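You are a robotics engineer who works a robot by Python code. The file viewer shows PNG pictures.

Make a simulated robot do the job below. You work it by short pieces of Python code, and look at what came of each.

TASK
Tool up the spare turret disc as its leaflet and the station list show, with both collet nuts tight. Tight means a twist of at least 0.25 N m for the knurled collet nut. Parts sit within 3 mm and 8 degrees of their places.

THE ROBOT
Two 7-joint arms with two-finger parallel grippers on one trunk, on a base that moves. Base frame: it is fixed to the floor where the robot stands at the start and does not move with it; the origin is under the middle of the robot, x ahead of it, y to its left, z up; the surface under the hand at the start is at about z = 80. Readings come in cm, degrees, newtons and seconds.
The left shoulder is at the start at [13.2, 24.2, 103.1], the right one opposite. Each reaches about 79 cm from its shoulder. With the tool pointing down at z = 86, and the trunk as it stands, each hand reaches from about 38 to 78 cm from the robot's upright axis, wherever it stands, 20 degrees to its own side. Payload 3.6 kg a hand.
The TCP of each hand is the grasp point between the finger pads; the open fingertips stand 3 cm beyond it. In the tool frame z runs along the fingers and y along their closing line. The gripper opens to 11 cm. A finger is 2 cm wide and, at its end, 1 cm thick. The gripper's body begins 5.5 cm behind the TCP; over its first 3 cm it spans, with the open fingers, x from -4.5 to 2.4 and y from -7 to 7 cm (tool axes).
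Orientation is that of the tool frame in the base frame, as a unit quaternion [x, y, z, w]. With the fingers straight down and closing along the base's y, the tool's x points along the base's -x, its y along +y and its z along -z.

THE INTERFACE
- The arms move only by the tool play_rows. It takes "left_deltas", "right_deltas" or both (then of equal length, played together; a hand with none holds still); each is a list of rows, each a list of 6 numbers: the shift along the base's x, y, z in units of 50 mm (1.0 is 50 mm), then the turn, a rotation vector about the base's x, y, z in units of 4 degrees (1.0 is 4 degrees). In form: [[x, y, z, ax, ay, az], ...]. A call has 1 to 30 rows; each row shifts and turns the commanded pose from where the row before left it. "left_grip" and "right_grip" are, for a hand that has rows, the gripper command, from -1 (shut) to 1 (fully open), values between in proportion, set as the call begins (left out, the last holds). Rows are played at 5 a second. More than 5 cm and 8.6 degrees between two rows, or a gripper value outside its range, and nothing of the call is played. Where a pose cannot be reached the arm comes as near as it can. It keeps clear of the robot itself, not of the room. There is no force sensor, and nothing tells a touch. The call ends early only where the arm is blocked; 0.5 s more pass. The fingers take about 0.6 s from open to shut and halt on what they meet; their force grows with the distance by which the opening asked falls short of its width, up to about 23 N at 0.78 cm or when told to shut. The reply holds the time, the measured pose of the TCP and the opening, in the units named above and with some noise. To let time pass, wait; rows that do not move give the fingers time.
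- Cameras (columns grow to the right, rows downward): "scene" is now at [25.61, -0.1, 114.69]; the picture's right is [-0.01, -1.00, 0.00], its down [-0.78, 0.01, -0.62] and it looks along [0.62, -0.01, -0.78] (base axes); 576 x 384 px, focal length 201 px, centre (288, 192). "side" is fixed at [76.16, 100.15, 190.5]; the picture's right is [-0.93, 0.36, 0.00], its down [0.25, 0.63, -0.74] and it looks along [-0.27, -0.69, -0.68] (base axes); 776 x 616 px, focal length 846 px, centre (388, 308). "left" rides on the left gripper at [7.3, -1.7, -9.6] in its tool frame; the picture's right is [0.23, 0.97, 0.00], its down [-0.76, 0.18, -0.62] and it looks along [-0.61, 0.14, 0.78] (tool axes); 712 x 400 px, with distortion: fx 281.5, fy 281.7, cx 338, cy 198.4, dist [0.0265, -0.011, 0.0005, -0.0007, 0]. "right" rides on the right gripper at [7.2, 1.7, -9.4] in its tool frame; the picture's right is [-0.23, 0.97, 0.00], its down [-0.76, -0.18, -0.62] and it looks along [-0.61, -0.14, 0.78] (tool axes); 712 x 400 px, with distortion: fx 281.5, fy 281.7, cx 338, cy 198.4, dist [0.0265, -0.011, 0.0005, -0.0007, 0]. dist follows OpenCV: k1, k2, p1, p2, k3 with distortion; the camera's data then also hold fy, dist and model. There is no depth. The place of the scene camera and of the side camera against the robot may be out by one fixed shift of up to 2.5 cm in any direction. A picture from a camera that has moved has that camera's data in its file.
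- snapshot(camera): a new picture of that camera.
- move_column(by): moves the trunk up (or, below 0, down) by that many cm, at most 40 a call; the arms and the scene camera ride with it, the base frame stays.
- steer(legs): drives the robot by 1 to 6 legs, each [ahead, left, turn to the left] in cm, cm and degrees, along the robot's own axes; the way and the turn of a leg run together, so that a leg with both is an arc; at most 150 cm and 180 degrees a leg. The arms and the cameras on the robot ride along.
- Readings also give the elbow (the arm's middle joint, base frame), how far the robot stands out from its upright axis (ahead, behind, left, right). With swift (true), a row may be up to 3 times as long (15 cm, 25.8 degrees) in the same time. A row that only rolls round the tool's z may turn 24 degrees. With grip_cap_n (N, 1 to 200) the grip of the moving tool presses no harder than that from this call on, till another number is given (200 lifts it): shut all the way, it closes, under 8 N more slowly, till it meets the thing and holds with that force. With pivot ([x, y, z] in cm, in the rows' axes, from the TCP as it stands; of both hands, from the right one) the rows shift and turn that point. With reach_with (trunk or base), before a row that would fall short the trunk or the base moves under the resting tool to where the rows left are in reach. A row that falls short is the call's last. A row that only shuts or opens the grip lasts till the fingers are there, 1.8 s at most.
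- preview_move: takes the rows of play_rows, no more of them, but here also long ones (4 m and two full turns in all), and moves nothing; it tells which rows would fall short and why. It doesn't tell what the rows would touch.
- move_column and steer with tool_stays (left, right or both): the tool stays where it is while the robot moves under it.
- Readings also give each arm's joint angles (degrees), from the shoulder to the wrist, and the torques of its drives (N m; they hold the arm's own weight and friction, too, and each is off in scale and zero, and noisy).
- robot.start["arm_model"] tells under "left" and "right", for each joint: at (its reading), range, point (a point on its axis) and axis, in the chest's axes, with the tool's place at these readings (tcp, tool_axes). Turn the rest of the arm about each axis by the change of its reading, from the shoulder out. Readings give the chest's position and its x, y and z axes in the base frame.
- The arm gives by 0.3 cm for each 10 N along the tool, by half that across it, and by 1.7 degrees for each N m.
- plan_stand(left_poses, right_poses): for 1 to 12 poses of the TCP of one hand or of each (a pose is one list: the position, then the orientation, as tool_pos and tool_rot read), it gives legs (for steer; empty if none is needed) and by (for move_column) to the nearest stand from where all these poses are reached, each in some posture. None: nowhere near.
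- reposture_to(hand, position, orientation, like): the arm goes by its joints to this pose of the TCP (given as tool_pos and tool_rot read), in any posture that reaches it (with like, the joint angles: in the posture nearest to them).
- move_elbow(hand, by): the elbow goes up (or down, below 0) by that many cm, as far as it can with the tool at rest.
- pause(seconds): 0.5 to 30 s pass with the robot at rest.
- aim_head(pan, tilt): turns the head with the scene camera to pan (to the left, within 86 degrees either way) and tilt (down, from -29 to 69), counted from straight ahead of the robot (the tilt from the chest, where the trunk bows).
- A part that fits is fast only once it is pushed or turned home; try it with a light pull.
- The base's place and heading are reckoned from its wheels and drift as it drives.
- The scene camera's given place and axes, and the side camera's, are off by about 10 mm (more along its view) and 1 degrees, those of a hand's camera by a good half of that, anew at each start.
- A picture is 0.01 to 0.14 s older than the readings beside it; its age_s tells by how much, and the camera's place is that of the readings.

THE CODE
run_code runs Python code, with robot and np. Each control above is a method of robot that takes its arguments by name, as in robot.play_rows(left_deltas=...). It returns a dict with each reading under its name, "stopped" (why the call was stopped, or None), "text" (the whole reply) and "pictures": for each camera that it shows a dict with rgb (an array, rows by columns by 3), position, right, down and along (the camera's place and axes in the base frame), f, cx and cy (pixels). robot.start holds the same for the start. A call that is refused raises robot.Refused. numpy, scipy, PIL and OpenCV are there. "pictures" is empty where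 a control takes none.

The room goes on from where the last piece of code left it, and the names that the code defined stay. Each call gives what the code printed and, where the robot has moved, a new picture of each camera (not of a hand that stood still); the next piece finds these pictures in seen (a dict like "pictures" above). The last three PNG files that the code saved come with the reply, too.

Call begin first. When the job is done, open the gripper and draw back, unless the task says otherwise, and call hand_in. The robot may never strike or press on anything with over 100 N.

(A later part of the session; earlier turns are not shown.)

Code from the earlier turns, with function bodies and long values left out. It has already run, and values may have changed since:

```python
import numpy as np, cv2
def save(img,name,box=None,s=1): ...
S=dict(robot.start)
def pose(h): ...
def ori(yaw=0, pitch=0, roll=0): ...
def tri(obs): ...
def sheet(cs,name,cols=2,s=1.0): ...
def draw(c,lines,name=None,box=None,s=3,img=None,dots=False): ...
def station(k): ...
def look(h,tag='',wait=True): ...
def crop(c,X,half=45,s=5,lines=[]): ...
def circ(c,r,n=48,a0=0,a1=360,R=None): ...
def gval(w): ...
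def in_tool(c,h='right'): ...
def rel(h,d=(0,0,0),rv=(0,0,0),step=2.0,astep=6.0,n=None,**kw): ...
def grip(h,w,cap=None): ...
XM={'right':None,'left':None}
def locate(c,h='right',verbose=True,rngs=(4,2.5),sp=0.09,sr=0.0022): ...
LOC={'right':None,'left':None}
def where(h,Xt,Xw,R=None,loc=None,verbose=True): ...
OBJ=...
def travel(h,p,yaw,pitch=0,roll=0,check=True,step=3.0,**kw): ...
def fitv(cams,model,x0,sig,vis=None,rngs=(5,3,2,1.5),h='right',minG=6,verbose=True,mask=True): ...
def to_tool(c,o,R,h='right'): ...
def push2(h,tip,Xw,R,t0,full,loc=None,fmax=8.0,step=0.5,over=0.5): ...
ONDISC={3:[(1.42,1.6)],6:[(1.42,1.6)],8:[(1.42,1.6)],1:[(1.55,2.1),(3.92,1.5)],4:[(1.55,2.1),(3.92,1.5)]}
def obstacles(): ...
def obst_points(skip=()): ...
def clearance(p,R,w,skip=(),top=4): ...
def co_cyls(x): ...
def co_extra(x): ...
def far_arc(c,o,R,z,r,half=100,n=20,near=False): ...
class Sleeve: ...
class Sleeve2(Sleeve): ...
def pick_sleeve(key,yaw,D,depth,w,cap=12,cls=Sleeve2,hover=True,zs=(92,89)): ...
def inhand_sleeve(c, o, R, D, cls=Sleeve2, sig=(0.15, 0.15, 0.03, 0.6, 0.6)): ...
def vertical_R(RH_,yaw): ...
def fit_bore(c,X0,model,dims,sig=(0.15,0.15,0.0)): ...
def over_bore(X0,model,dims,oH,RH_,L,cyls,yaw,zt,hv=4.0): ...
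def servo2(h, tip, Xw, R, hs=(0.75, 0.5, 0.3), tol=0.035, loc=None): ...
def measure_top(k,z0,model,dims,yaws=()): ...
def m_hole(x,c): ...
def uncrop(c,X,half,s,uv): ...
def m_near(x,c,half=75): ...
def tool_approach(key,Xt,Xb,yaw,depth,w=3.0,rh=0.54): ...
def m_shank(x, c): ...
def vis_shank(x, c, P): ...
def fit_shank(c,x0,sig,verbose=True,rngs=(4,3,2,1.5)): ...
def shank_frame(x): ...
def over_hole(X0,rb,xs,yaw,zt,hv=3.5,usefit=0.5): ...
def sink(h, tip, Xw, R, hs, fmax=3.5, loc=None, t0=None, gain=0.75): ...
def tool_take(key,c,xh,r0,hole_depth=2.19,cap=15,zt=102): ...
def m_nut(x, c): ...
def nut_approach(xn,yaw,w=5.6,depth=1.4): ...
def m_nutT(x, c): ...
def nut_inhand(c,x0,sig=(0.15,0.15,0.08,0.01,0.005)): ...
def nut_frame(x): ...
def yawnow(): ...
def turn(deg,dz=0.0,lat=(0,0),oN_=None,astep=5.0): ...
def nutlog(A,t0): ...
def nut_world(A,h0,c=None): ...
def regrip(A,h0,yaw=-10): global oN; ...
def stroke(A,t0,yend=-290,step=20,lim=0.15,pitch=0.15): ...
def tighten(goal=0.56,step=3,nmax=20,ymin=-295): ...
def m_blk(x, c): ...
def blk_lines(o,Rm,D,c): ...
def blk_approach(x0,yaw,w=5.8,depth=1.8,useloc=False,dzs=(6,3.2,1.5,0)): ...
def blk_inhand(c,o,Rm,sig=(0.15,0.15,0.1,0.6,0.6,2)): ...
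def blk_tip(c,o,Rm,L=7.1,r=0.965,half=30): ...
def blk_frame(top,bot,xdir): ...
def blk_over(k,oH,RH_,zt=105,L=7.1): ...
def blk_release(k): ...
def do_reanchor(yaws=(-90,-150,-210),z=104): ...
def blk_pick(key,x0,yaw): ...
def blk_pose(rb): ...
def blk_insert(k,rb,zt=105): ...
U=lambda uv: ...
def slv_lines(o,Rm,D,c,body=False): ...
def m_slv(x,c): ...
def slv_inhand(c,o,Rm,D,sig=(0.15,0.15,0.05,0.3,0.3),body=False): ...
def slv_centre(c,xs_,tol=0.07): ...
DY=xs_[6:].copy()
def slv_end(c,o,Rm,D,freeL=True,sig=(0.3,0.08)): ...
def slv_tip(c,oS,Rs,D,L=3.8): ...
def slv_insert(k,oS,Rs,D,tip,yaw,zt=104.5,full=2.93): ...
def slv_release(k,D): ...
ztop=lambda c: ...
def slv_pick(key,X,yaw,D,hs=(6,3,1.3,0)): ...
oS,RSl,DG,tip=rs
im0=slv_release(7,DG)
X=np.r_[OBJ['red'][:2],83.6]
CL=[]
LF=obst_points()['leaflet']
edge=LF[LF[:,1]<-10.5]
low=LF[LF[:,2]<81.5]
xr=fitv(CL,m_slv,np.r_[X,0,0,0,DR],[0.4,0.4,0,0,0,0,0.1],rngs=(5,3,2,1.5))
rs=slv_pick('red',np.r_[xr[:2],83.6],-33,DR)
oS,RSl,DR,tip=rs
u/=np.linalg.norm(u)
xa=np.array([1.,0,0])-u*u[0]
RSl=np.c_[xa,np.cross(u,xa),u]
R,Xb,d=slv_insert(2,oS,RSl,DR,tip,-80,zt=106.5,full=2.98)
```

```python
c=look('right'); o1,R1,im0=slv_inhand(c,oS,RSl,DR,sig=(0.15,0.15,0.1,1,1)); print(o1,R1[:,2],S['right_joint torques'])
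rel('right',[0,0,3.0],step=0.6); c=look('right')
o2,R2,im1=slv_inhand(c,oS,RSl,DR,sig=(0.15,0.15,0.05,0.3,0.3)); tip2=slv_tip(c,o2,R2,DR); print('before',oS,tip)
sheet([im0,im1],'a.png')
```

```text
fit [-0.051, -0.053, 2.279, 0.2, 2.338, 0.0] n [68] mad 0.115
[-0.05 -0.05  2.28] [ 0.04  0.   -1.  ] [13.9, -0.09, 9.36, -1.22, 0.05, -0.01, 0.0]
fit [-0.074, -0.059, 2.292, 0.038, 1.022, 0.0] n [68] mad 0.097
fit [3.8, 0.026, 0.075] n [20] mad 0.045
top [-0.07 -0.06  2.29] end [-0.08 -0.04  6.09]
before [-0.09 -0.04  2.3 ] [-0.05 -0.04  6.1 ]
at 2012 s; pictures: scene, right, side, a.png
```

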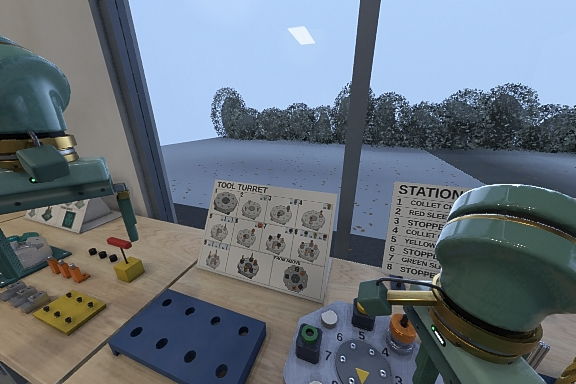

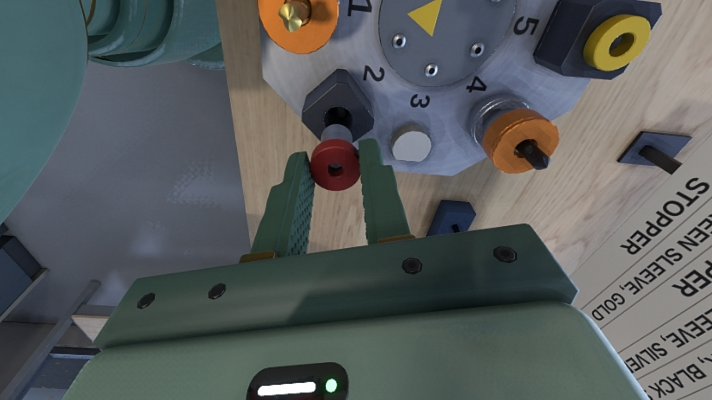

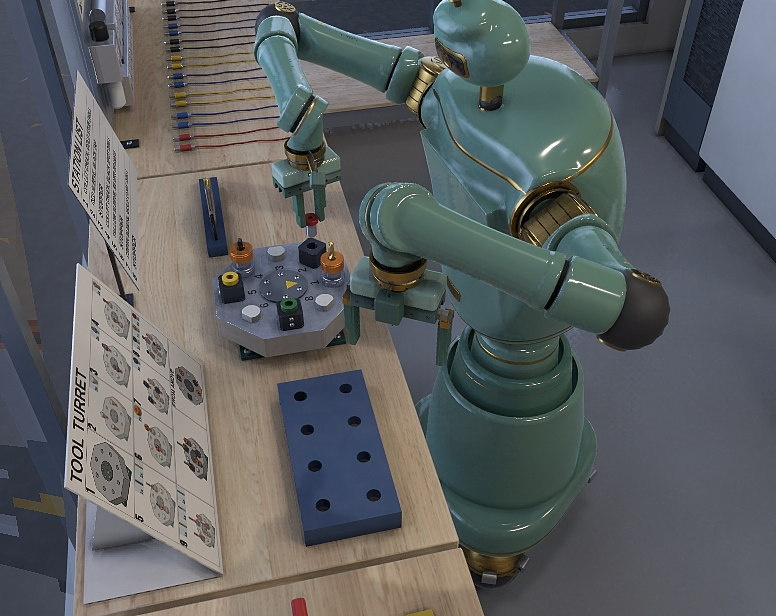

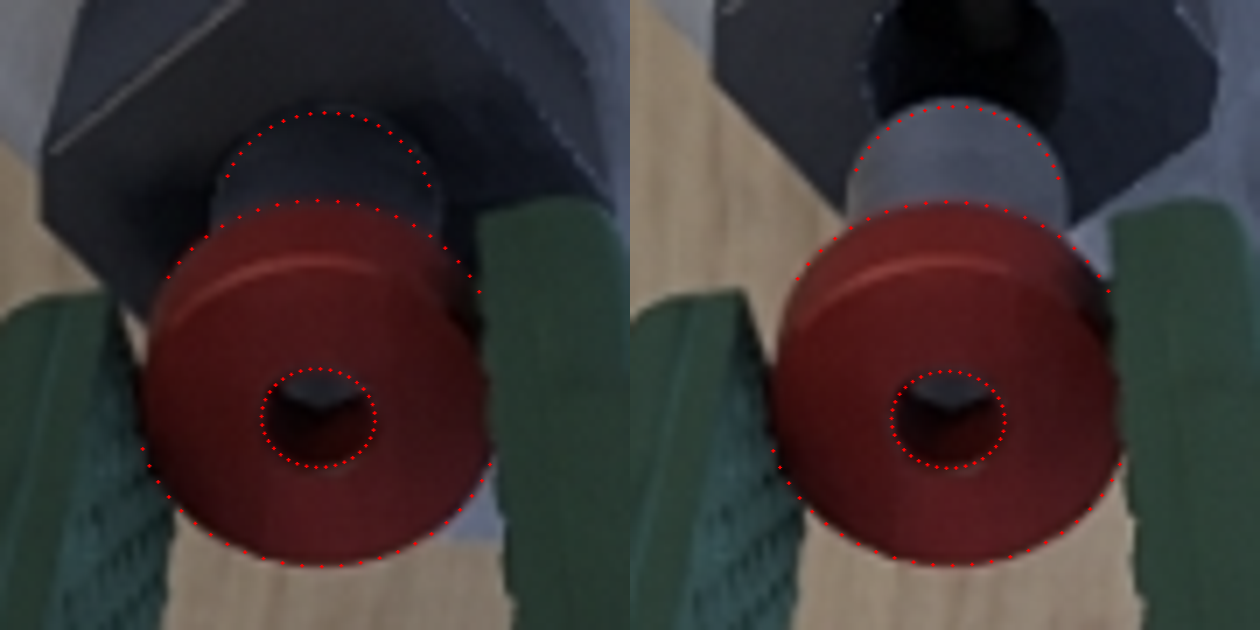

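```python
def centre_at(tip,Xb,R,h,tol=0.028,n=6):
    e,_=where('right',tip,Xb,R,verbose=False)
    for i in range(n):
        if np.linalg.norm(e[:2])<tol and abs(e[2]+h)<0.12: break
        rel('right',[e[0]*0.55,e[1]*0.55,(e[2]+h)+(0.06 if i%2==0 else -0.06)],step=0.3); e,_=where('right',tip,Xb,R,verbose=False); print('  c',np.round(e,3).tolist())
    return e
tip=(tip+tip2)/2+[-0.015,0,0]
e,rv=where('right',tip,Xb+[0,0,0.9],R); rel('right',e*[0.7,0.7,1],step=0.5)
ok,t0,e=sink('right',tip,Xb,R,(0.5,0.2),gain=0.55)
centre_at(tip,Xb,R,0.1)
ok,t0,e=sink('right',tip,Xb,R,(-0.1,-0.3,-0.5,-0.75),gain=0.4,t0=t0,fmax=4.0)
if ok: d,cmd=push2('right',tip,Xb,R,t0,2.98,fmax=6.0,step=0.5,over=0.7)
c=LOC['right']; save(crop(c,Xb,45,7,[]),'a.png')
```

```text
need [0.074, 0.035, -1.649] rot [-0.05  0.02  0.  ] tq [13.55, -0.79, 9.56, -1.91, -0.05, -0.04, 0.04]
  h 0.43 lat [-0.063, -0.08] F [-0.6  0.4  0.5] rot [-0.1  -0.02  0.01]
  h 0.26 lat [0.014, -0.052] F [ 0.6 -1.6  0.6] rot [-0.1   0.02 -0.  ]
  c [0.039, 0.057, -0.182]
  c [-0.016, 0.037, -0.018]
  c [-0.027, -0.009, -0.155]
  h -0.06 lat [0.044, -0.007] F [ 0.  -1.6  1. ] rot [-0.12 -0.02  0.02]
  h -0.34 lat [-0.008, 0.04] F [ 0.5 -0.5  0.4] rot [-0.12 -0.02  0.02]
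  h -0.51 lat [-0.049, 0.022] F [-0.2  0.2  0.5] rot [-0.1  -0.08  0.03]
  h -0.74 lat [0.004, -0.023] F [ 0.5 -3.6  1.2] rot [-0.05  0.09  0.01]
  cmd 1.24 depth 1.25 lat [-0.037, -0.018] F [ 0.5 -1.9  0.2] rot [-0.04  0.1  -0.03]
  cmd 1.74 depth 1.74 lat [-0.024, 0.046] F [ 0.7  1.2 -0.4] rot [-0.22 -0.11  0.  ]
  cmd 2.24 depth 2.26 lat [-0.055, 0.101] F [-0.2 -1.4  0.2] rot [-0.12 -0.03 -0.01]
  cmd 2.74 depth 2.78 lat [-0.055, 0.084] F [ 1.3  0.6 -1.3] rot [-0.07 -0.01 -0.  ]
  cmd 2.89 depth 2.94 lat [-0.038, 0.071] F [ 0.8 -4.1 -0.1] rot [ 0.01 -0.07  0.02]
  cmd 3.04 depth 3.02 lat [-0.029, 0.053] F [ 0.5 -3.9  2.8] rot [0.06 0.02 0.04]
  cmd 3.19 depth 3.01 lat [-0.029, 0.049] F [-0.1 -1.9  5.2] rot [-0.06 -0.03  0.02]
  cmd 3.34 depth 3.01 lat [-0.029, 0.051] F [ 2.1 -0.5  8.1] rot [-0.08  0.01  0.  ]
at 2043 s; pictures: scene, right, side, a.png
```

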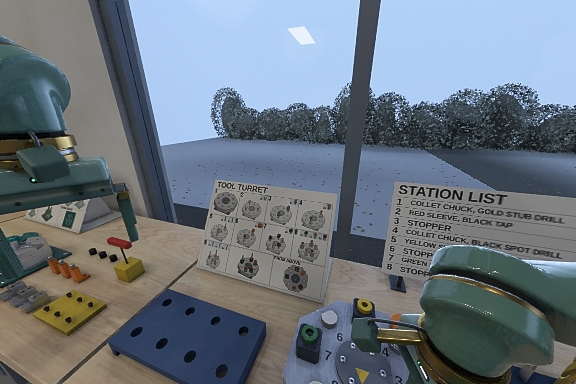

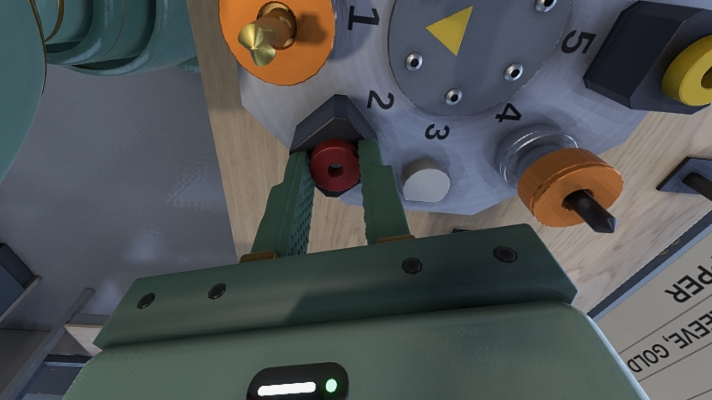

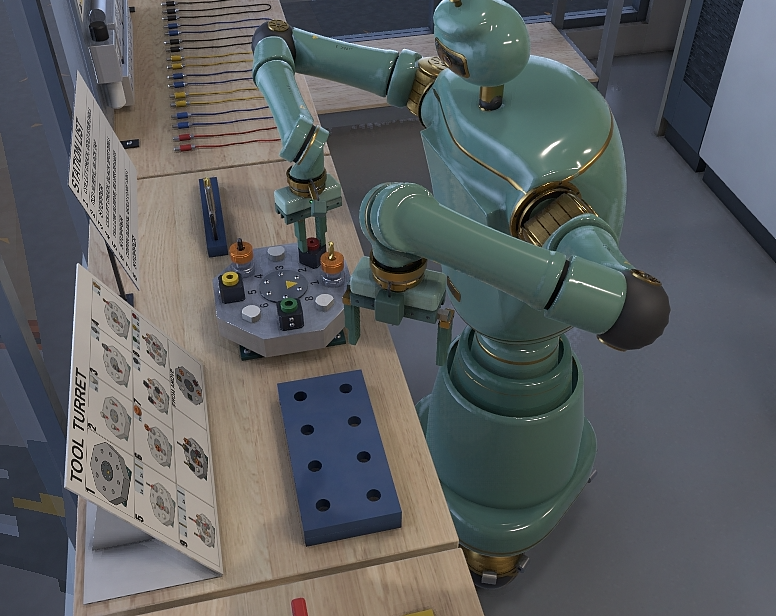

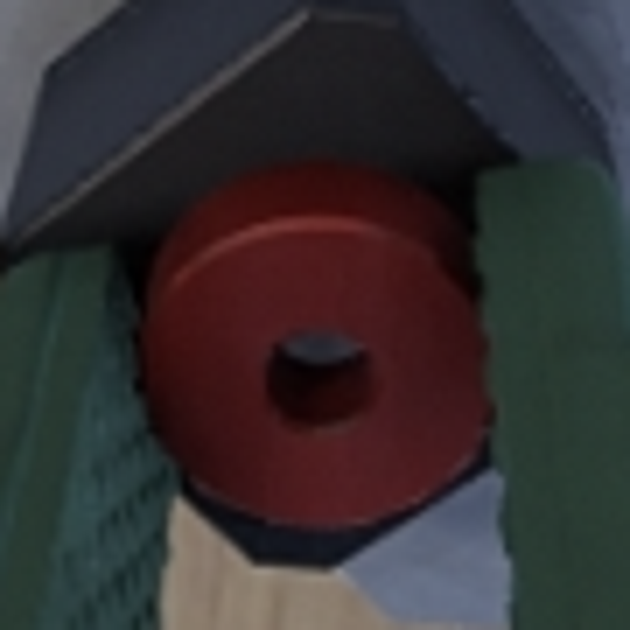

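```python
rel('right',[0,0,0.1]); im0=slv_release(2,DR)
rel('right',[0,0,105-pose('right')[0][2]])
travel('right',[50,-36,105],-170,grip=gval(7))
CS=[]; tg=np.array([57.6,-44.2,85])
for yaw,p in [(-188,[54.5,-43.7,100]),(-278,[57.6,-44.2,100])]:
    print(clearance(p,ori(yaw),7,(),2))
    if travel('right',p,yaw): CS.append(look('right'))
TB={}
for nm,rh in (('tap',0.46),('ream',0.65),('core',0.75)):
    TB[nm]=fitv(CS,m_near,np.r_[OBJ[nm+'_t'][:2],82.5,rh],[0.3,0.3,0,0.08],rngs=(4,3,2,1.5),minG=3); print(nm,OBJ[nm+'_t'])
sheet([crop(c,tg,80,5,[(l,(255,0,0)) for b in TB.values() for l in m_near(b,c,180)]+[([OBJ[nm+'_t'][:3]],(0,255,0)) for nm in TB]) for c in CS],'b.png'); save(im0,'a.png')
```

```text
fit [43.337, -19.876, 91.768, 0.0, 0.0, 0.0, 0.437, 1.406, 0.87, 3.8, 0.975] n [80] mad 0.135
top [0.02 0.03 4.34]
right t 2050.8 pos [ 50.13 -36.09 104.88] ypr [-170.     0.1    0.2] w 6.99 J [131.1, 56.2, -101.2, 109.9, -111.7, 119.2, 3.1] stop None
[(6.34, 'ream_t', 'tip+'), (6.69, 'core_t', 'tip+')]
right t 2052.2 pos [ 54.58 -43.78 100.12] ypr [172.   -0.1  -0.5] w 6.99 J [124.7, 61.4, -104.1, 99.2, -116.4, 114.0, 7.5] stop None
[(6.07, 'ream_t', 'tip+'), (7.99, 'core_t', 'tip+')]
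right t 2055.8 pos [ 57.57 -44.09  99.86] ypr [81.6  0.1  0.2] w 6.99 J [116.6, 57.2, -95.7, 90.5, -122.3, 118.5, 92.1] stop None
fit [58.315, -39.237, 82.5, 0.363] n [16, 12] mad 0.117
tap [ 58.25 -39.21  88.57  -0.05]
fit [57.628, -44.14, 82.5, 0.609] n [16, 16] mad 0.12
ream [ 57.59 -44.21  91.56  -0.05]
fit [56.95, -49.073, 82.5, 0.706] n [15, 16] mad 0.086
core [ 56.89 -49.16  90.38  -0.05]
at 2056 s; pictures: scene, right, side, b.png, a.png
```

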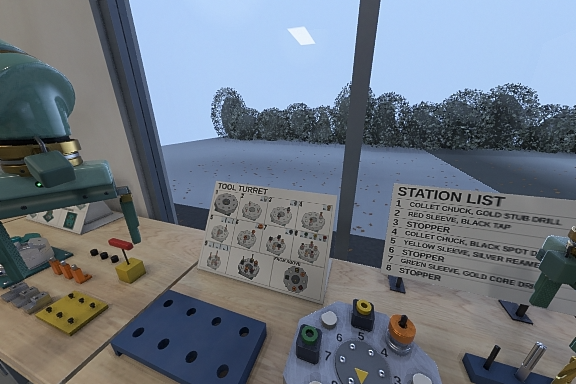

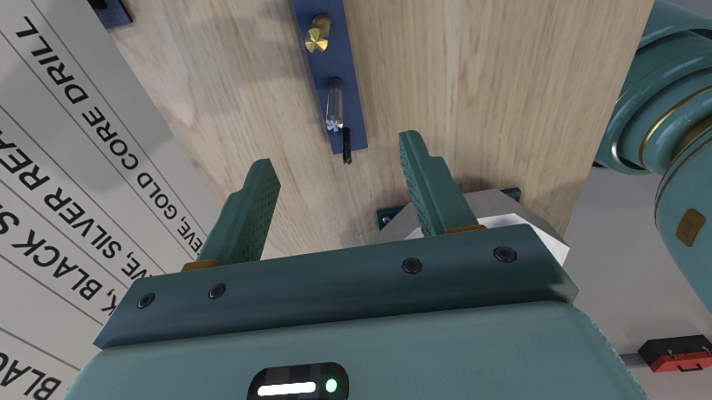

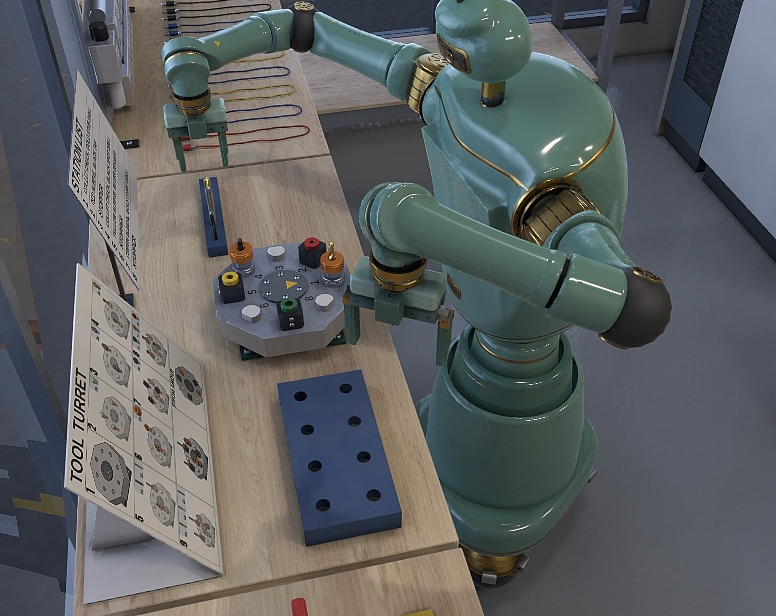

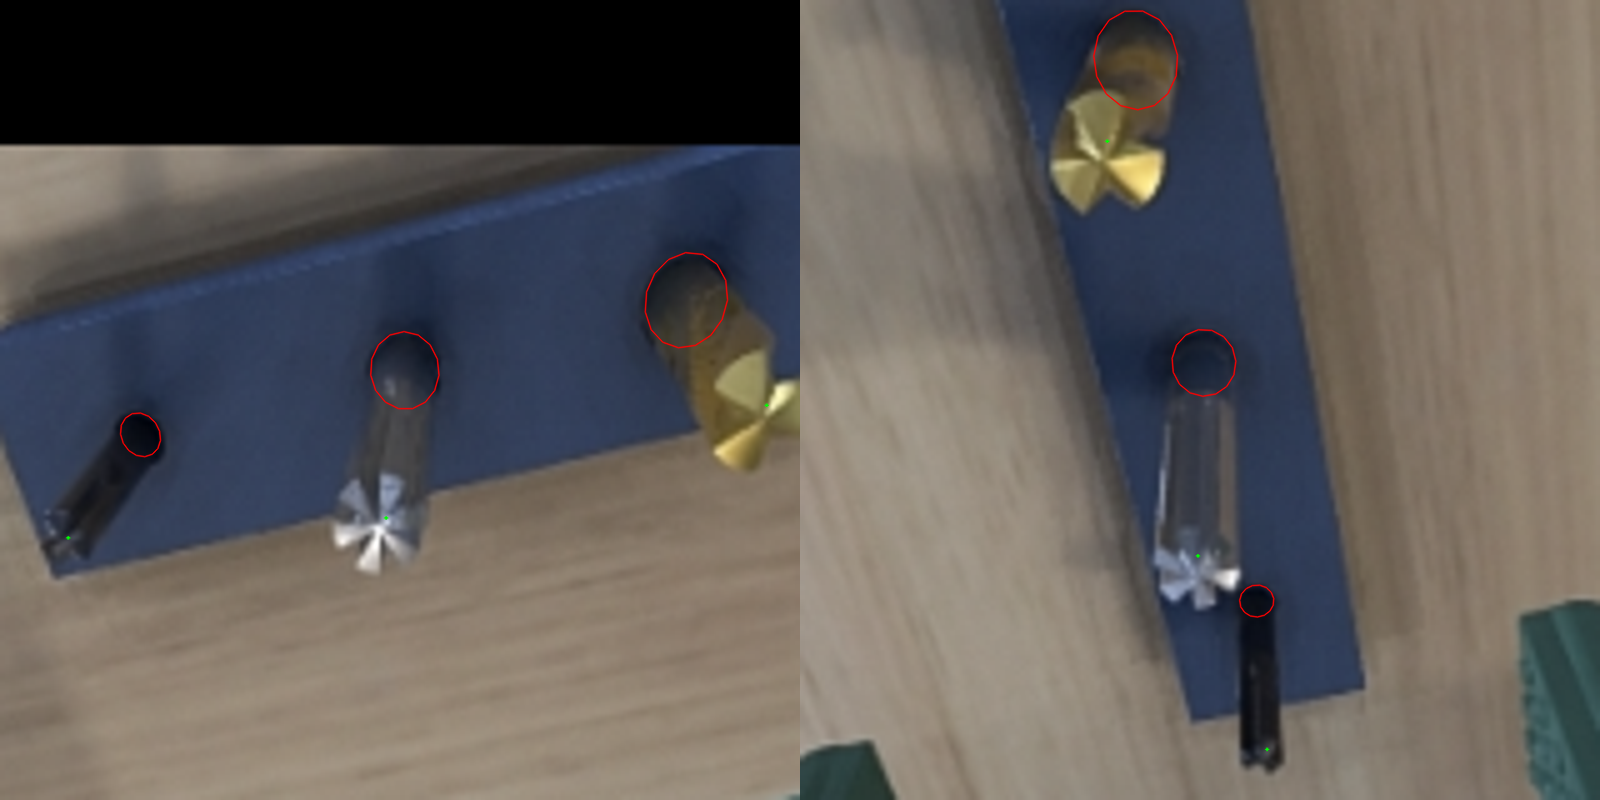

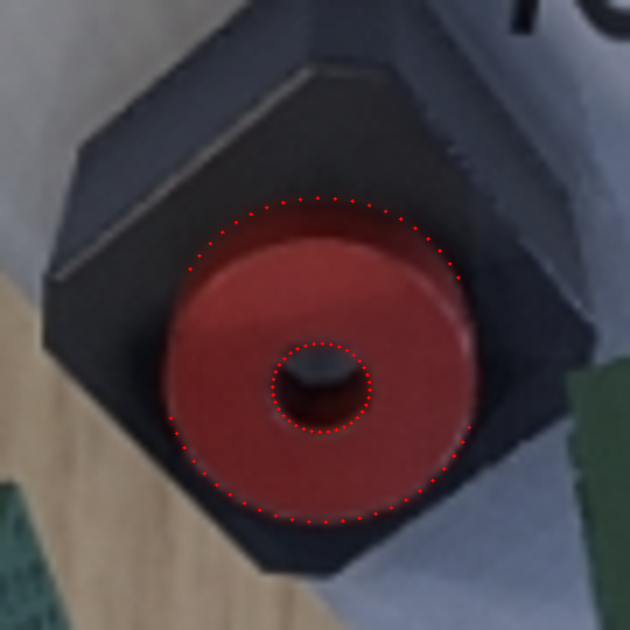

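```python
TT={}
for nm,uvs in {'core':[(768,410),(1105-800,160)],'ream':[(378,530),(1198-800,575)],'tap':[(68,543),(1262-800,757)]}.items():
    X,er=tri([(c,uncrop(c,tg,80,5,uv)) for c,uv in zip(CS,uvs)]); print(nm,X,er); TT[nm]=X; OBJ[nm+'_t'][:3]=X
TB['tap'][3]=0.44; TB['ream'][3]=0.64; TB['core'][3]=0.74
c,xh,top,im=tool_approach('core_t',TT['core'],TB['core'],-278,3.8,w=3.2,rh=0.74)
save(im,'a.png')
```

```text
core [ 56.95 -49.07  90.93] [0.03510203042566591, 0.03510203042567801]
ream [ 57.6  -44.13  92.05] [0.002220602528632731, 0.0022206025286446427]
tap [ 58.28 -39.38  89.11] [0.01549518701419692, 0.015495187014190547]
[(3.48, 'ream_t', 'body'), (4.55, 'toolrack', 'tip+'), (8.07, 'tap_t', 'body'), (10.92, 'list', 'body')]
right t 2057.1 pos [ 56.88 -49.08 100.09] ypr [82.3  0.2  0. ] w 4.99 J [118.2, 62.2, -97.3, 88.2, -123.2, 119.1, 83.7] stop None
fine [ 56.92 -49.    94.06] [81.84  0.03 -0.13] err [ 0.03 -0.07  0.07] [-0.01  0.13  0.16]
fit [56.878, -49.048, 82.5, 0.74] n [16] mad 0.077
hole in tool [ 0.14 -0.01  7.63] tip in tool [ 0.13 -0.03 -0.8 ]
at 2063 s; pictures: scene, right, side, a.png
```

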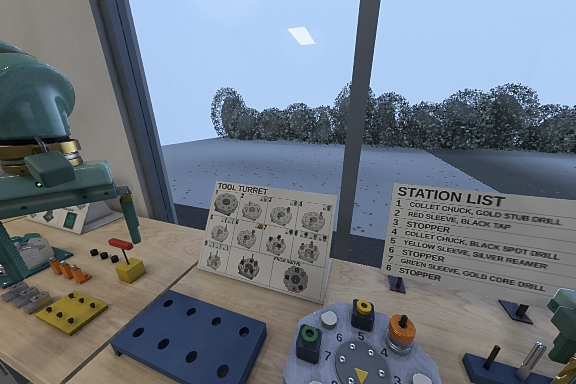

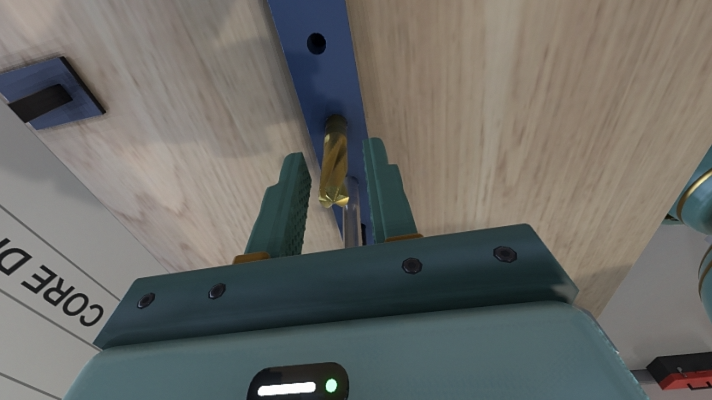

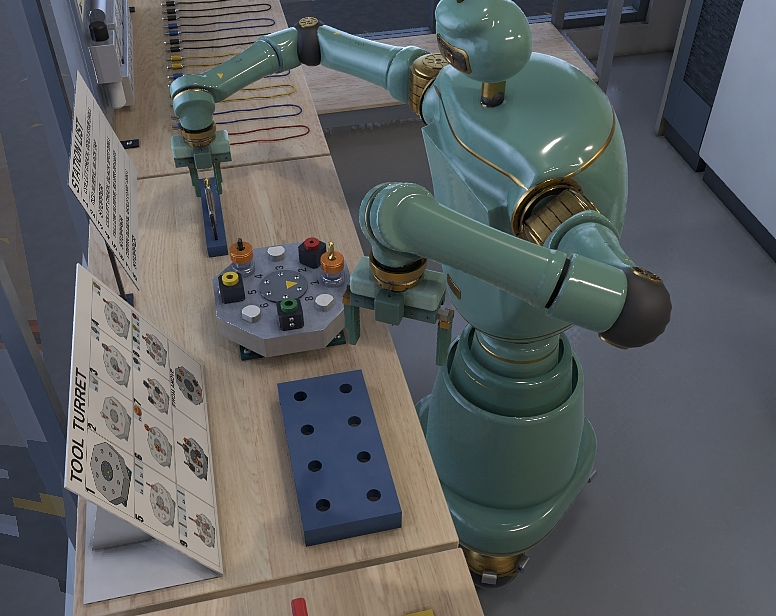

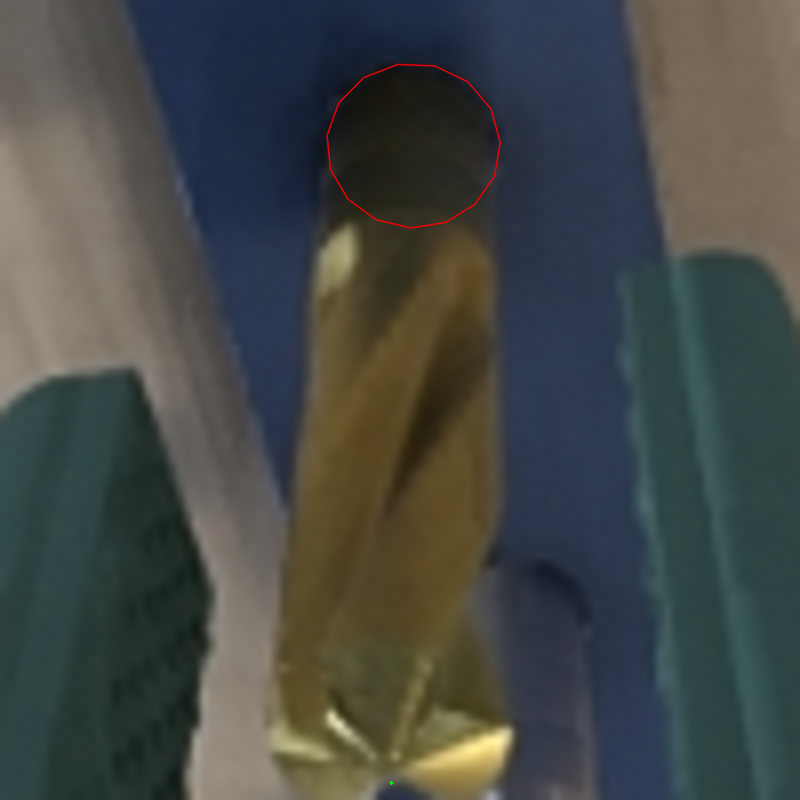

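```python
ohole,Rup,cpre,cg=tool_take('core_t',c,xh,0.68,cap=18,zt=106.5)
travel('right',[51,-42,111],-200)
c=look('right')
xs,im=fit_shank(c,[ohole[0],0,ohole[2]+2.19-0.12,0,0,0.68,4.0],[0.4,0.3,0,0,0.03,0.1])
sheet([crop(in_tool(k),[0,0,4],45,7,[]) for k in (cpre,cg)]+[im],'a.png',3)
```

```text
hole in tool [ 0.14 -0.02  7.64] [-0. -0. -1.]
w 1.36
after grip [ 0.09 -0.04  7.54]
right t 2073.0 pos [ 50.99 -42.23 111.02] ypr [160.   -0.1  -0. ] w 1.36 J [142.6, 58.8, -106.4, 99.4, -115.4, 131.6, 12.8] stop None
fit [0.072, -0.059, 9.705, 0.0, -0.002, 0.695, 4.0] n [42] mad 0.042
at 2074 s; pictures: scene, right, side, a.png
```

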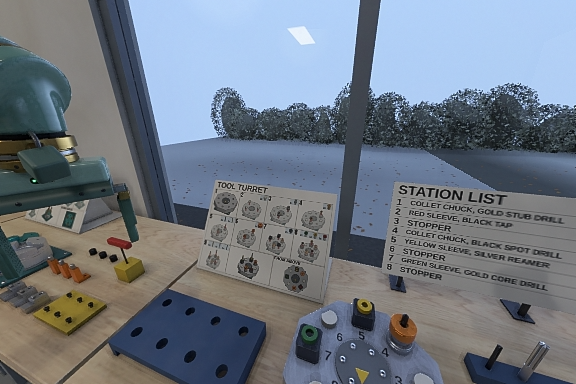

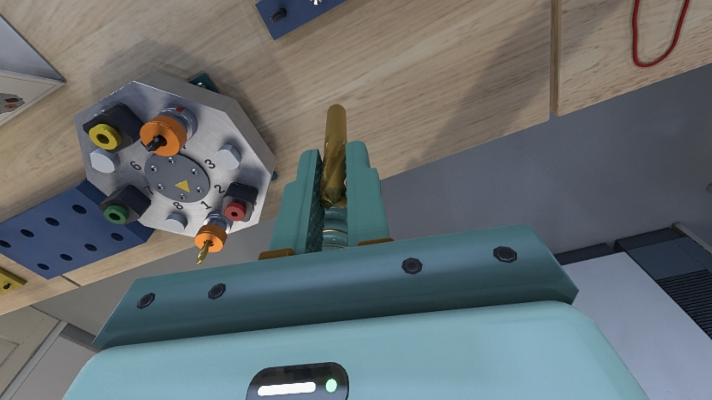

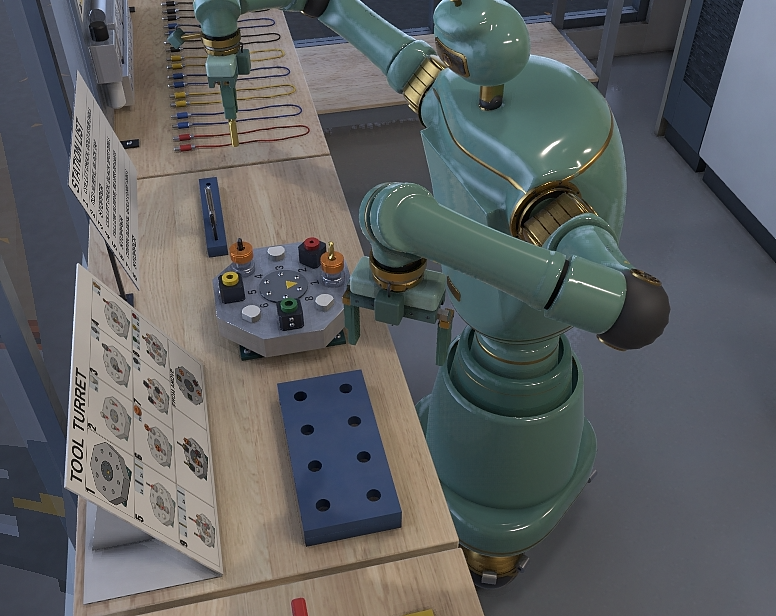

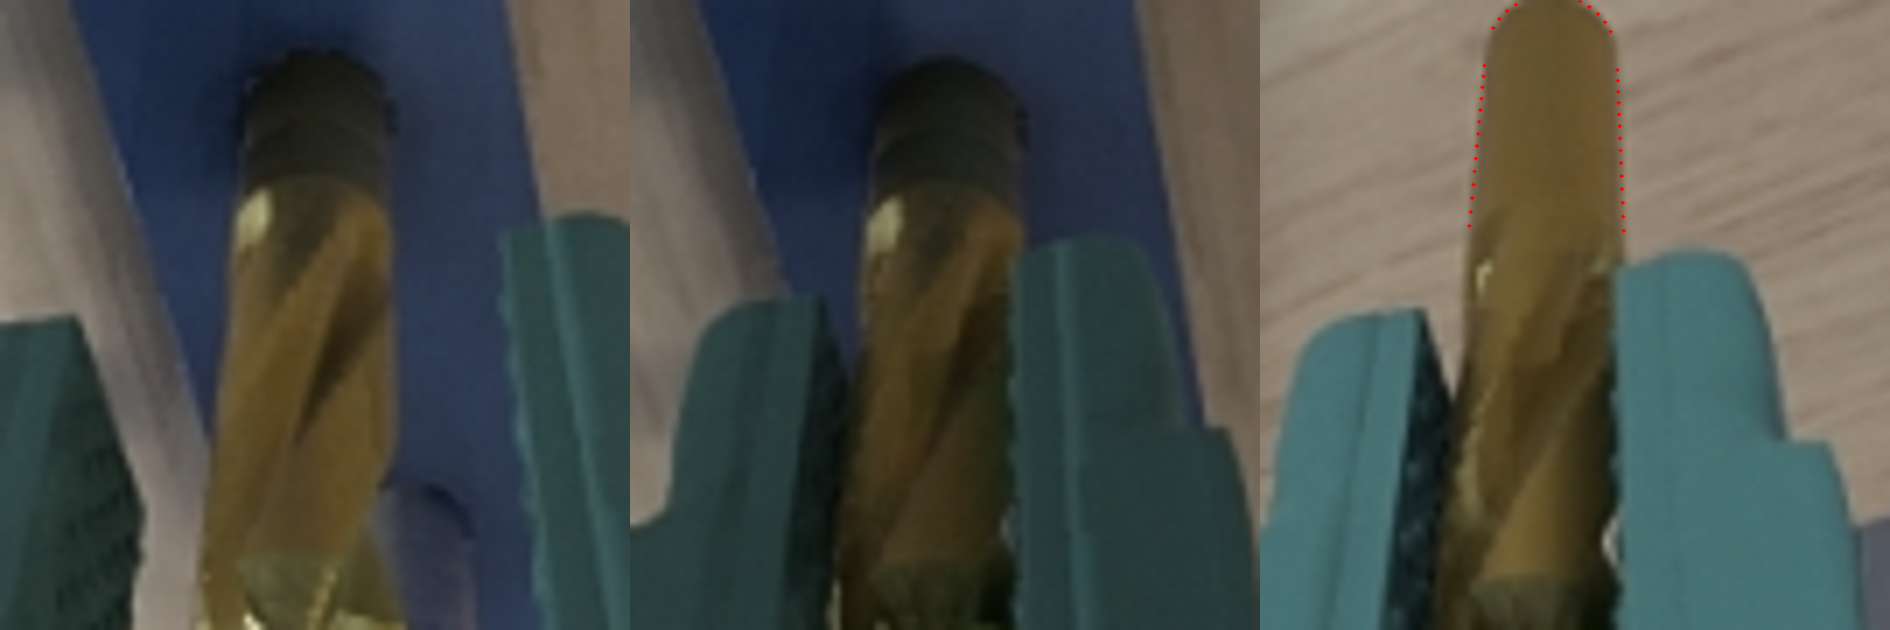

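```python
def tool_insert(k,xs,rb,yaw,zt,full=4.2):
    X0=station(k)+[0,0,4.28]
    b,R,Xb,e,x2,im0,im1=over_hole(X0,rb,xs,yaw,zt,hv=4.0)
    b=b+[(x2[0]-xs[0])/2,(x2[1]-xs[1])/2,0.12]
    e,rv=where('right',b,Xb+[0,0,1.5],R); rel('right',e*[0.8,0.8,1],step=0.5)
    ok,t0,e=sink('right',b,Xb,R,(1.0,0.7,0.45),gain=0.6)
    if ok:
        centre_at(b,Xb,R,0.28)
        ok,t0,e=sink('right',b,Xb,R,(0.1,-0.1,-0.3,-0.55),gain=0.45,t0=t0,fmax=3.5)
    d=None
    if ok: d,cmd=push2('right',b,Xb,R,t0,full,fmax=5.0,step=0.45,over=0.5)
    c=LOC['right']; sheet([im0,crop(c,Xb,45,7,[(circ(Xb,1.4),(255,0,0))])],'a.png')
    return b,R,Xb,d
xs[2]=9.63; xs[0]=0.10; xs[5]=0.69
b,R,Xb,d=tool_insert(7,xs,0.72,-200,111)
```

```text
right t 2077.5 pos [ 51.78  -5.61 111.16] ypr [160.   -0.1  -0. ] w 1.36 J [129.4, 3.7, -89.3, 75.2, -107.4, 122.5, 51.7] stop None
  need [0.063, 0.334, -5.667] rot [-0.06  0.14  0.14] tq [16.35, 4.43, 9.26, -2.05, -0.06, -0.02, 0.05]
  need [0.117, -0.193, -0.126] rot [-0.09  0.1   0.15] tq [16.82, 3.6, 9.53, -1.59, -0.04, -0.03, 0.01]
fit [51.909, -5.303, 91.705, 0.72] n [48] mad 0.23
bore offset [0.01 0.05 0.  ]
fit [0.113, -0.048, 9.63, 0.0, -0.003, 0.69, 4.0] n [41] mad 0.015
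  need [0.133, -0.133, -2.504] rot [-0.07  0.1   0.14] tq [16.63, 2.92, 9.89, -1.79, -0.04, -0.01, 0.05]
  h 0.94 lat [-0.112, -0.03] F [ 0.5  0.3 -0.3] rot [-0.08  0.18  0.14]
  h 0.76 lat [0.025, 0.086] F [ 0.2 -1.   0.1] rot [-0.08  0.15  0.15]
  h 0.39 lat [0.023, -0.16] F [-0.1  0.4 -0.4] rot [-0.02  0.13  0.12]
  c [-0.08, -0.062, -0.415]
  c [-0.066, 0.039, -0.118]
  c [0.1, 0.04, -0.227]
  c [0.037, 0.021, -0.231]
  c [-0.1, -0.123, -0.424]
  c [0.043, -0.052, -0.255]
  h 0.12 lat [0.078, -0.013] F [ 0.6  0.9 -0.5] rot [-0.07  0.12  0.15]
  h 0.02 lat [0.11, -0.019] F [ 0.9 -0.9  1.9] rot [-0.07  0.26  0.16]
  h -0.35 lat [0.089, -0.011] F [-0.  -1.1  0.2] rot [-0.07  0.16  0.15]
  h -0.59 lat [0.036, -0.05] F [ 0.1  0.4 -0.2] rot [-0.03  0.14  0.15]
  cmd 1.05 depth 0.97 lat [0.076, -0.032] F [ 1.2 -0.5 -0.1] rot [-0.01  0.18  0.15]
  cmd 1.5 depth 1.46 lat [0.047, 0.046] F [ 0.8 -0.5 -0.3] rot [-0.02  0.06  0.12]
  cmd 1.95 depth 1.9 lat [0.032, -0.018] F [ 0.4 -1.3  0.2] rot [-0.1   0.09  0.15]
  cmd 2.4 depth 2.26 lat [0.008, -0.042] F [ 0.3 -1.9  0. ] rot [-0.04  0.04  0.14]
  cmd 2.85 depth 2.78 lat [0.056, -0.045] F [ 1.9 -0.7 -0.8] rot [-0.04  0.06  0.16]
  cmd 3.3 depth 3.26 lat [0.1, -0.028] F [ 1.8 -1.7 -0.5] rot [0.04 0.03 0.12]
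  cmd 3.75 depth 3.7 lat [0.036, -0.055] F [ 0.9 -1.2 -0.4] rot [-0.07  0.04  0.14]
  cmd 4.1 depth 3.92 lat [0.003, -0.063] F [ 2.7 -0.5  3.7] rot [-0.08  0.11  0.15]
  cmd 4.25 depth 3.93 lat [0.008, -0.064] F [ 2.9 -0.9  8.3] rot [-0.09  0.25  0.16]
at 2119 s; pictures: scene, right, side, a.png
```

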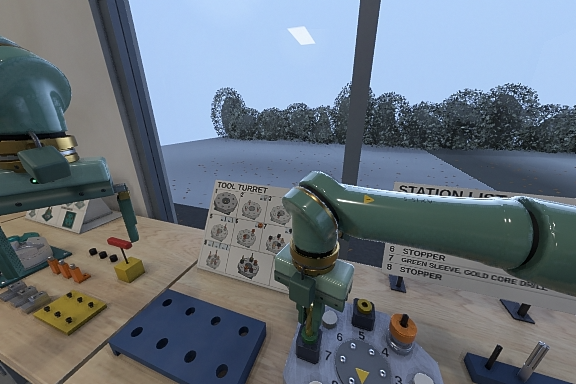

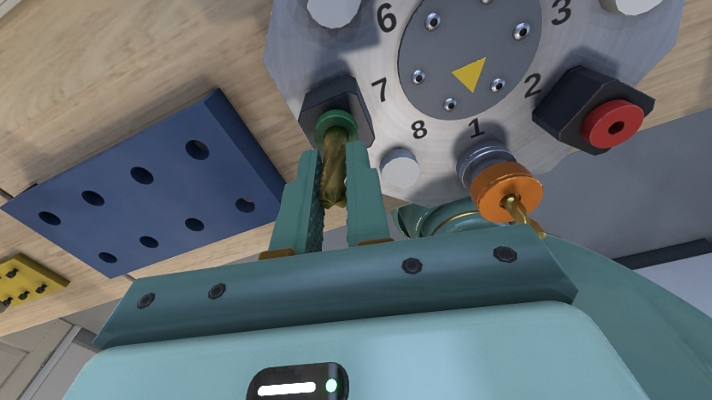

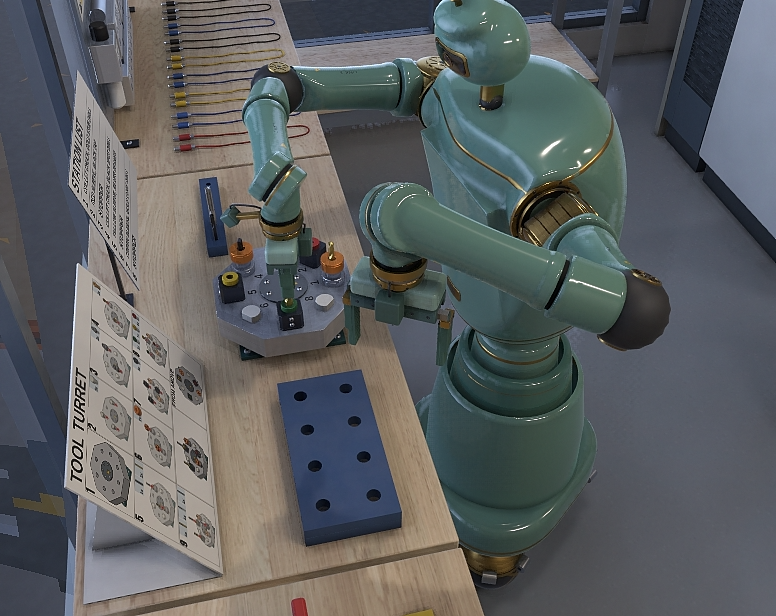

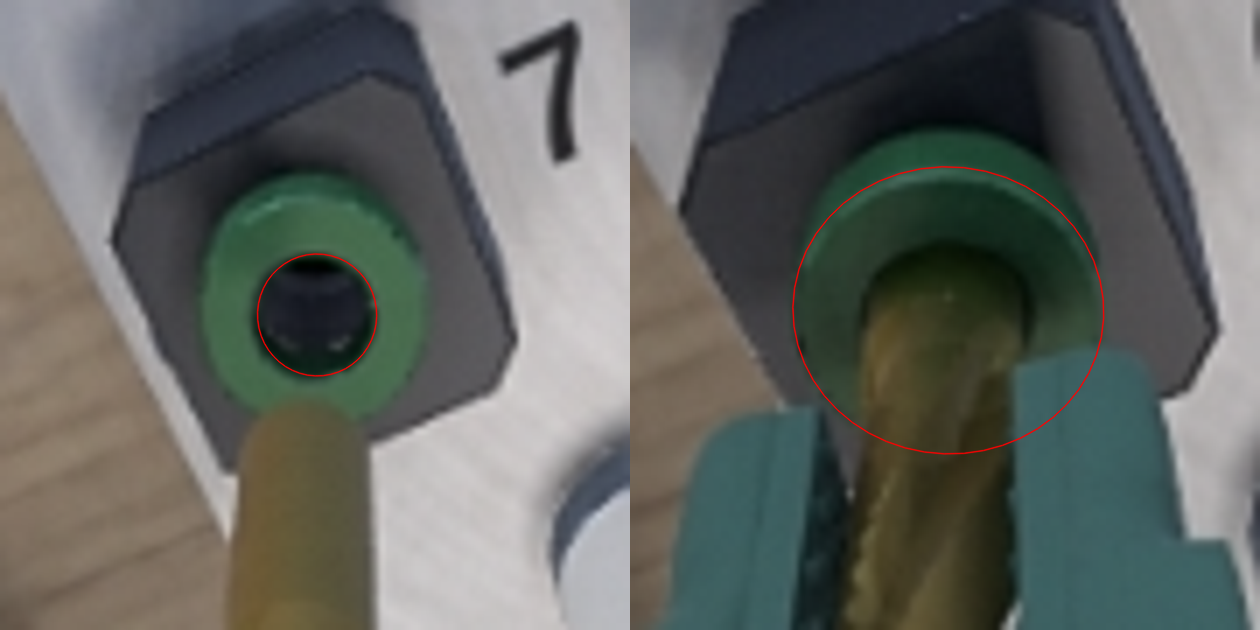

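```python
def tool_release(k,height,r):
    rel('right',[0,0,0.25]); grip('right',3.6); XM['right']=None
    rel('right',[0,0,5.5],step=1.0); c=locate(look('right'),verbose=False)
    ONDISC[k]=[(3.45,2.7),(4.3,1.42),(height,r)]
    im=crop(c,station(k)+[0,0,7],55,6,[([station(k)+[0,0,height]],(0,255,0))])
    rel('right',[0,0,108-pose('right')[0][2]],step=1.5); return im
im0=tool_release(7,10.9,0.7)
travel('right',[52,-34,108],-230)
c,xh,top,im=tool_approach('ream_t',TT['ream']-[0,0,0.2],TB['ream'],-278,4.3,w=3.2,rh=0.64)
sheet([im0,crop(in_tool(c),[0,0,3],55,6,[(l,(255,0,0)) for l in [to_tool(c,P_,np.eye(3))[0] for P_ in m_near(xh,c,180)]])],'a.png')
```

```text
right t 2126.7 pos [ 51.91 -34.17 107.7 ] ypr [130.2   0.1  -0.2] w 3.54 J [131.4, 50.8, -97.3, 103.6, -112.5, 124.4, 60.2] stop None
[(3.68, 'tap_t', 'tip+'), (4.99, 'toolrack', 'tip+'), (11.05, 'list', 'body'), (14.47, 'disc', 'body')]
right t 2128.5 pos [ 57.73 -43.78 100.33] ypr [81.7 -0.2  0.1] w 3.15 J [119.8, 56.4, -97.9, 90.0, -120.9, 118.7, 91.8] stop None
fine [ 57.37 -44.03  94.46] [81.97 -0.15  0.14] err [ 0.24 -0.11  0.1 ] [ 0.13 -0.16  0.03]
fit [57.527, -44.198, 82.5, 0.64] n [16] mad 0.078
hole in tool [0.02 0.01 8.1 ] tip in tool [ 0.03  0.07 -1.25]
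at 2134 s; pictures: scene, right, side, a.png
```

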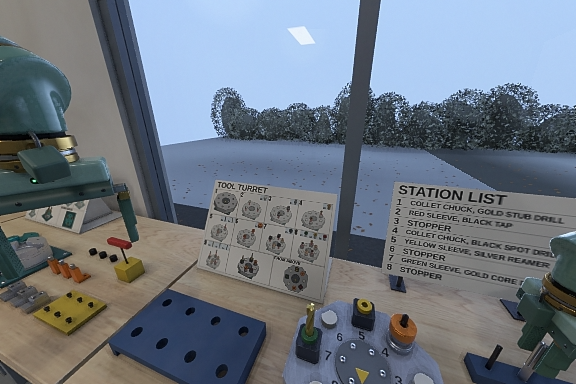

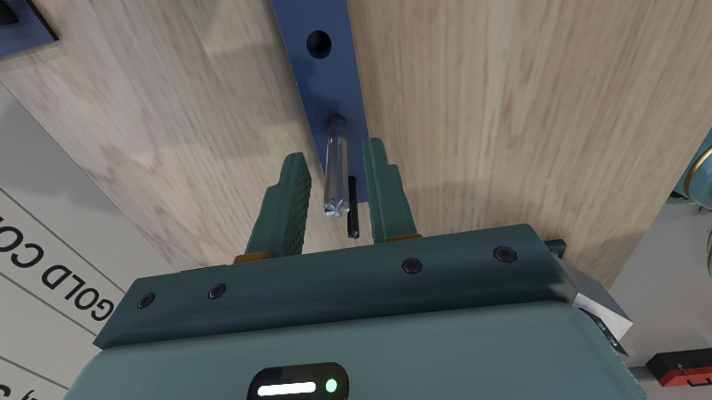

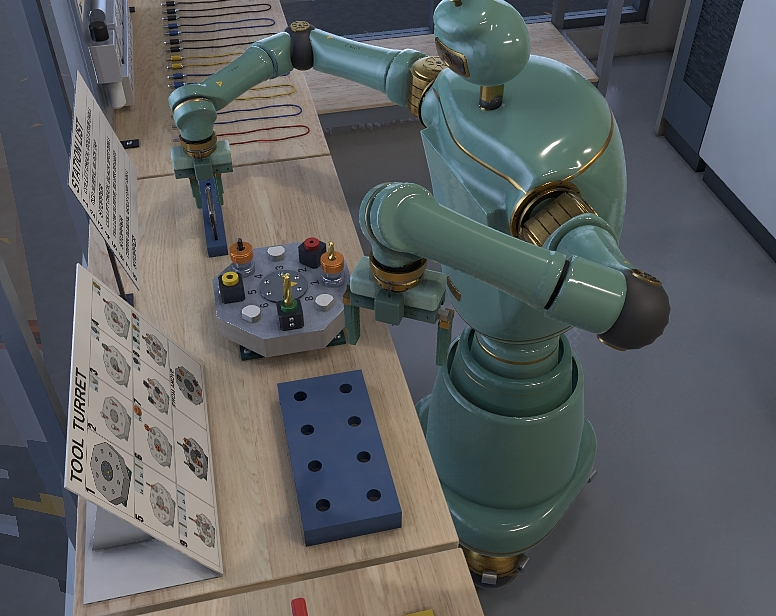

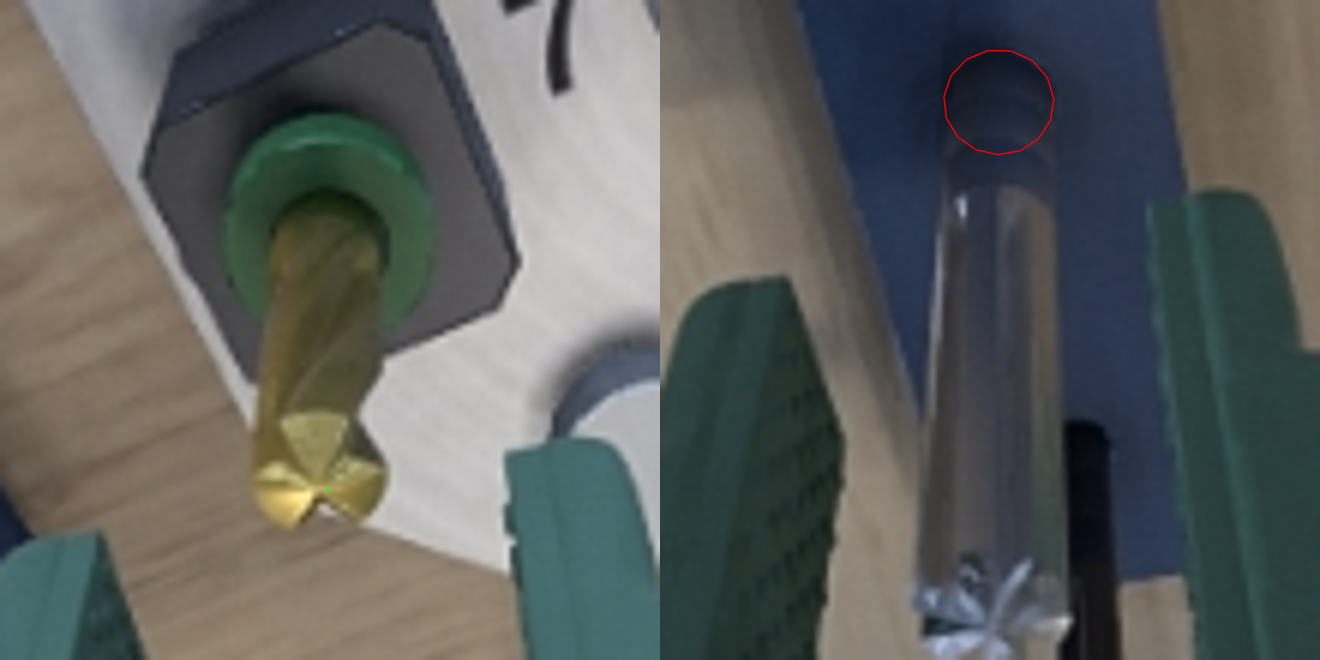

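```python
ohole,Rup,cpre,cg=tool_take('ream_t',c,xh,0.59,cap=18,zt=96)
c=look('right'); x0=[ohole[0],-0.03,ohole[2]+2.19-0.15,0,0,0.59,4.0]
def fit_shank2(c,x0,sig,rngs=(3,2,1.5)):
    ct=in_tool(c); x=fitv([ct],m_shank,x0,sig,vis_shank,rngs=rngs,mask=False,minG=4)
    return x,draw(ct,[(l,(255,0,0)) for l in m_shank(x,ct)],None,(297,92,377,172),8,dots=True)
xa,im0=fit_shank2(c,x0,[0.4,0.3,0,0,0.02,0.05])
rel('right',[0,0,111-pose('right')[0][2]],step=1.5)
travel('right',[63,-34,111],-170)
c=look('right'); xs,im1=fit_shank2(c,xa,[0.2,0.2,0,0,0.02,0.05])
sheet([im0,im1],'a.png')
```

```text
hole in tool [ 0.03 -0.    8.1 ] [ 0.  0. -1.]
w 1.18
after grip [-0.01  0.01  8.15]
fit [-0.013, -0.016, 10.144, 0.0, 0.001, 0.605, 4.0] n [42] mad 0.062
right t 2146.6 pos [ 63.   -34.05 110.85] ypr [-170.    -0.2    0.1] w 1.18 J [133.5, 32.2, -107.5, 67.0, -109.6, 123.7, -20.0] stop None
fit [-0.013, -0.023, 10.144, 0.0, -0.002, 0.595, 4.0] n [42] mad 0.024
at 2147 s; pictures: scene, right, side, a.png
```

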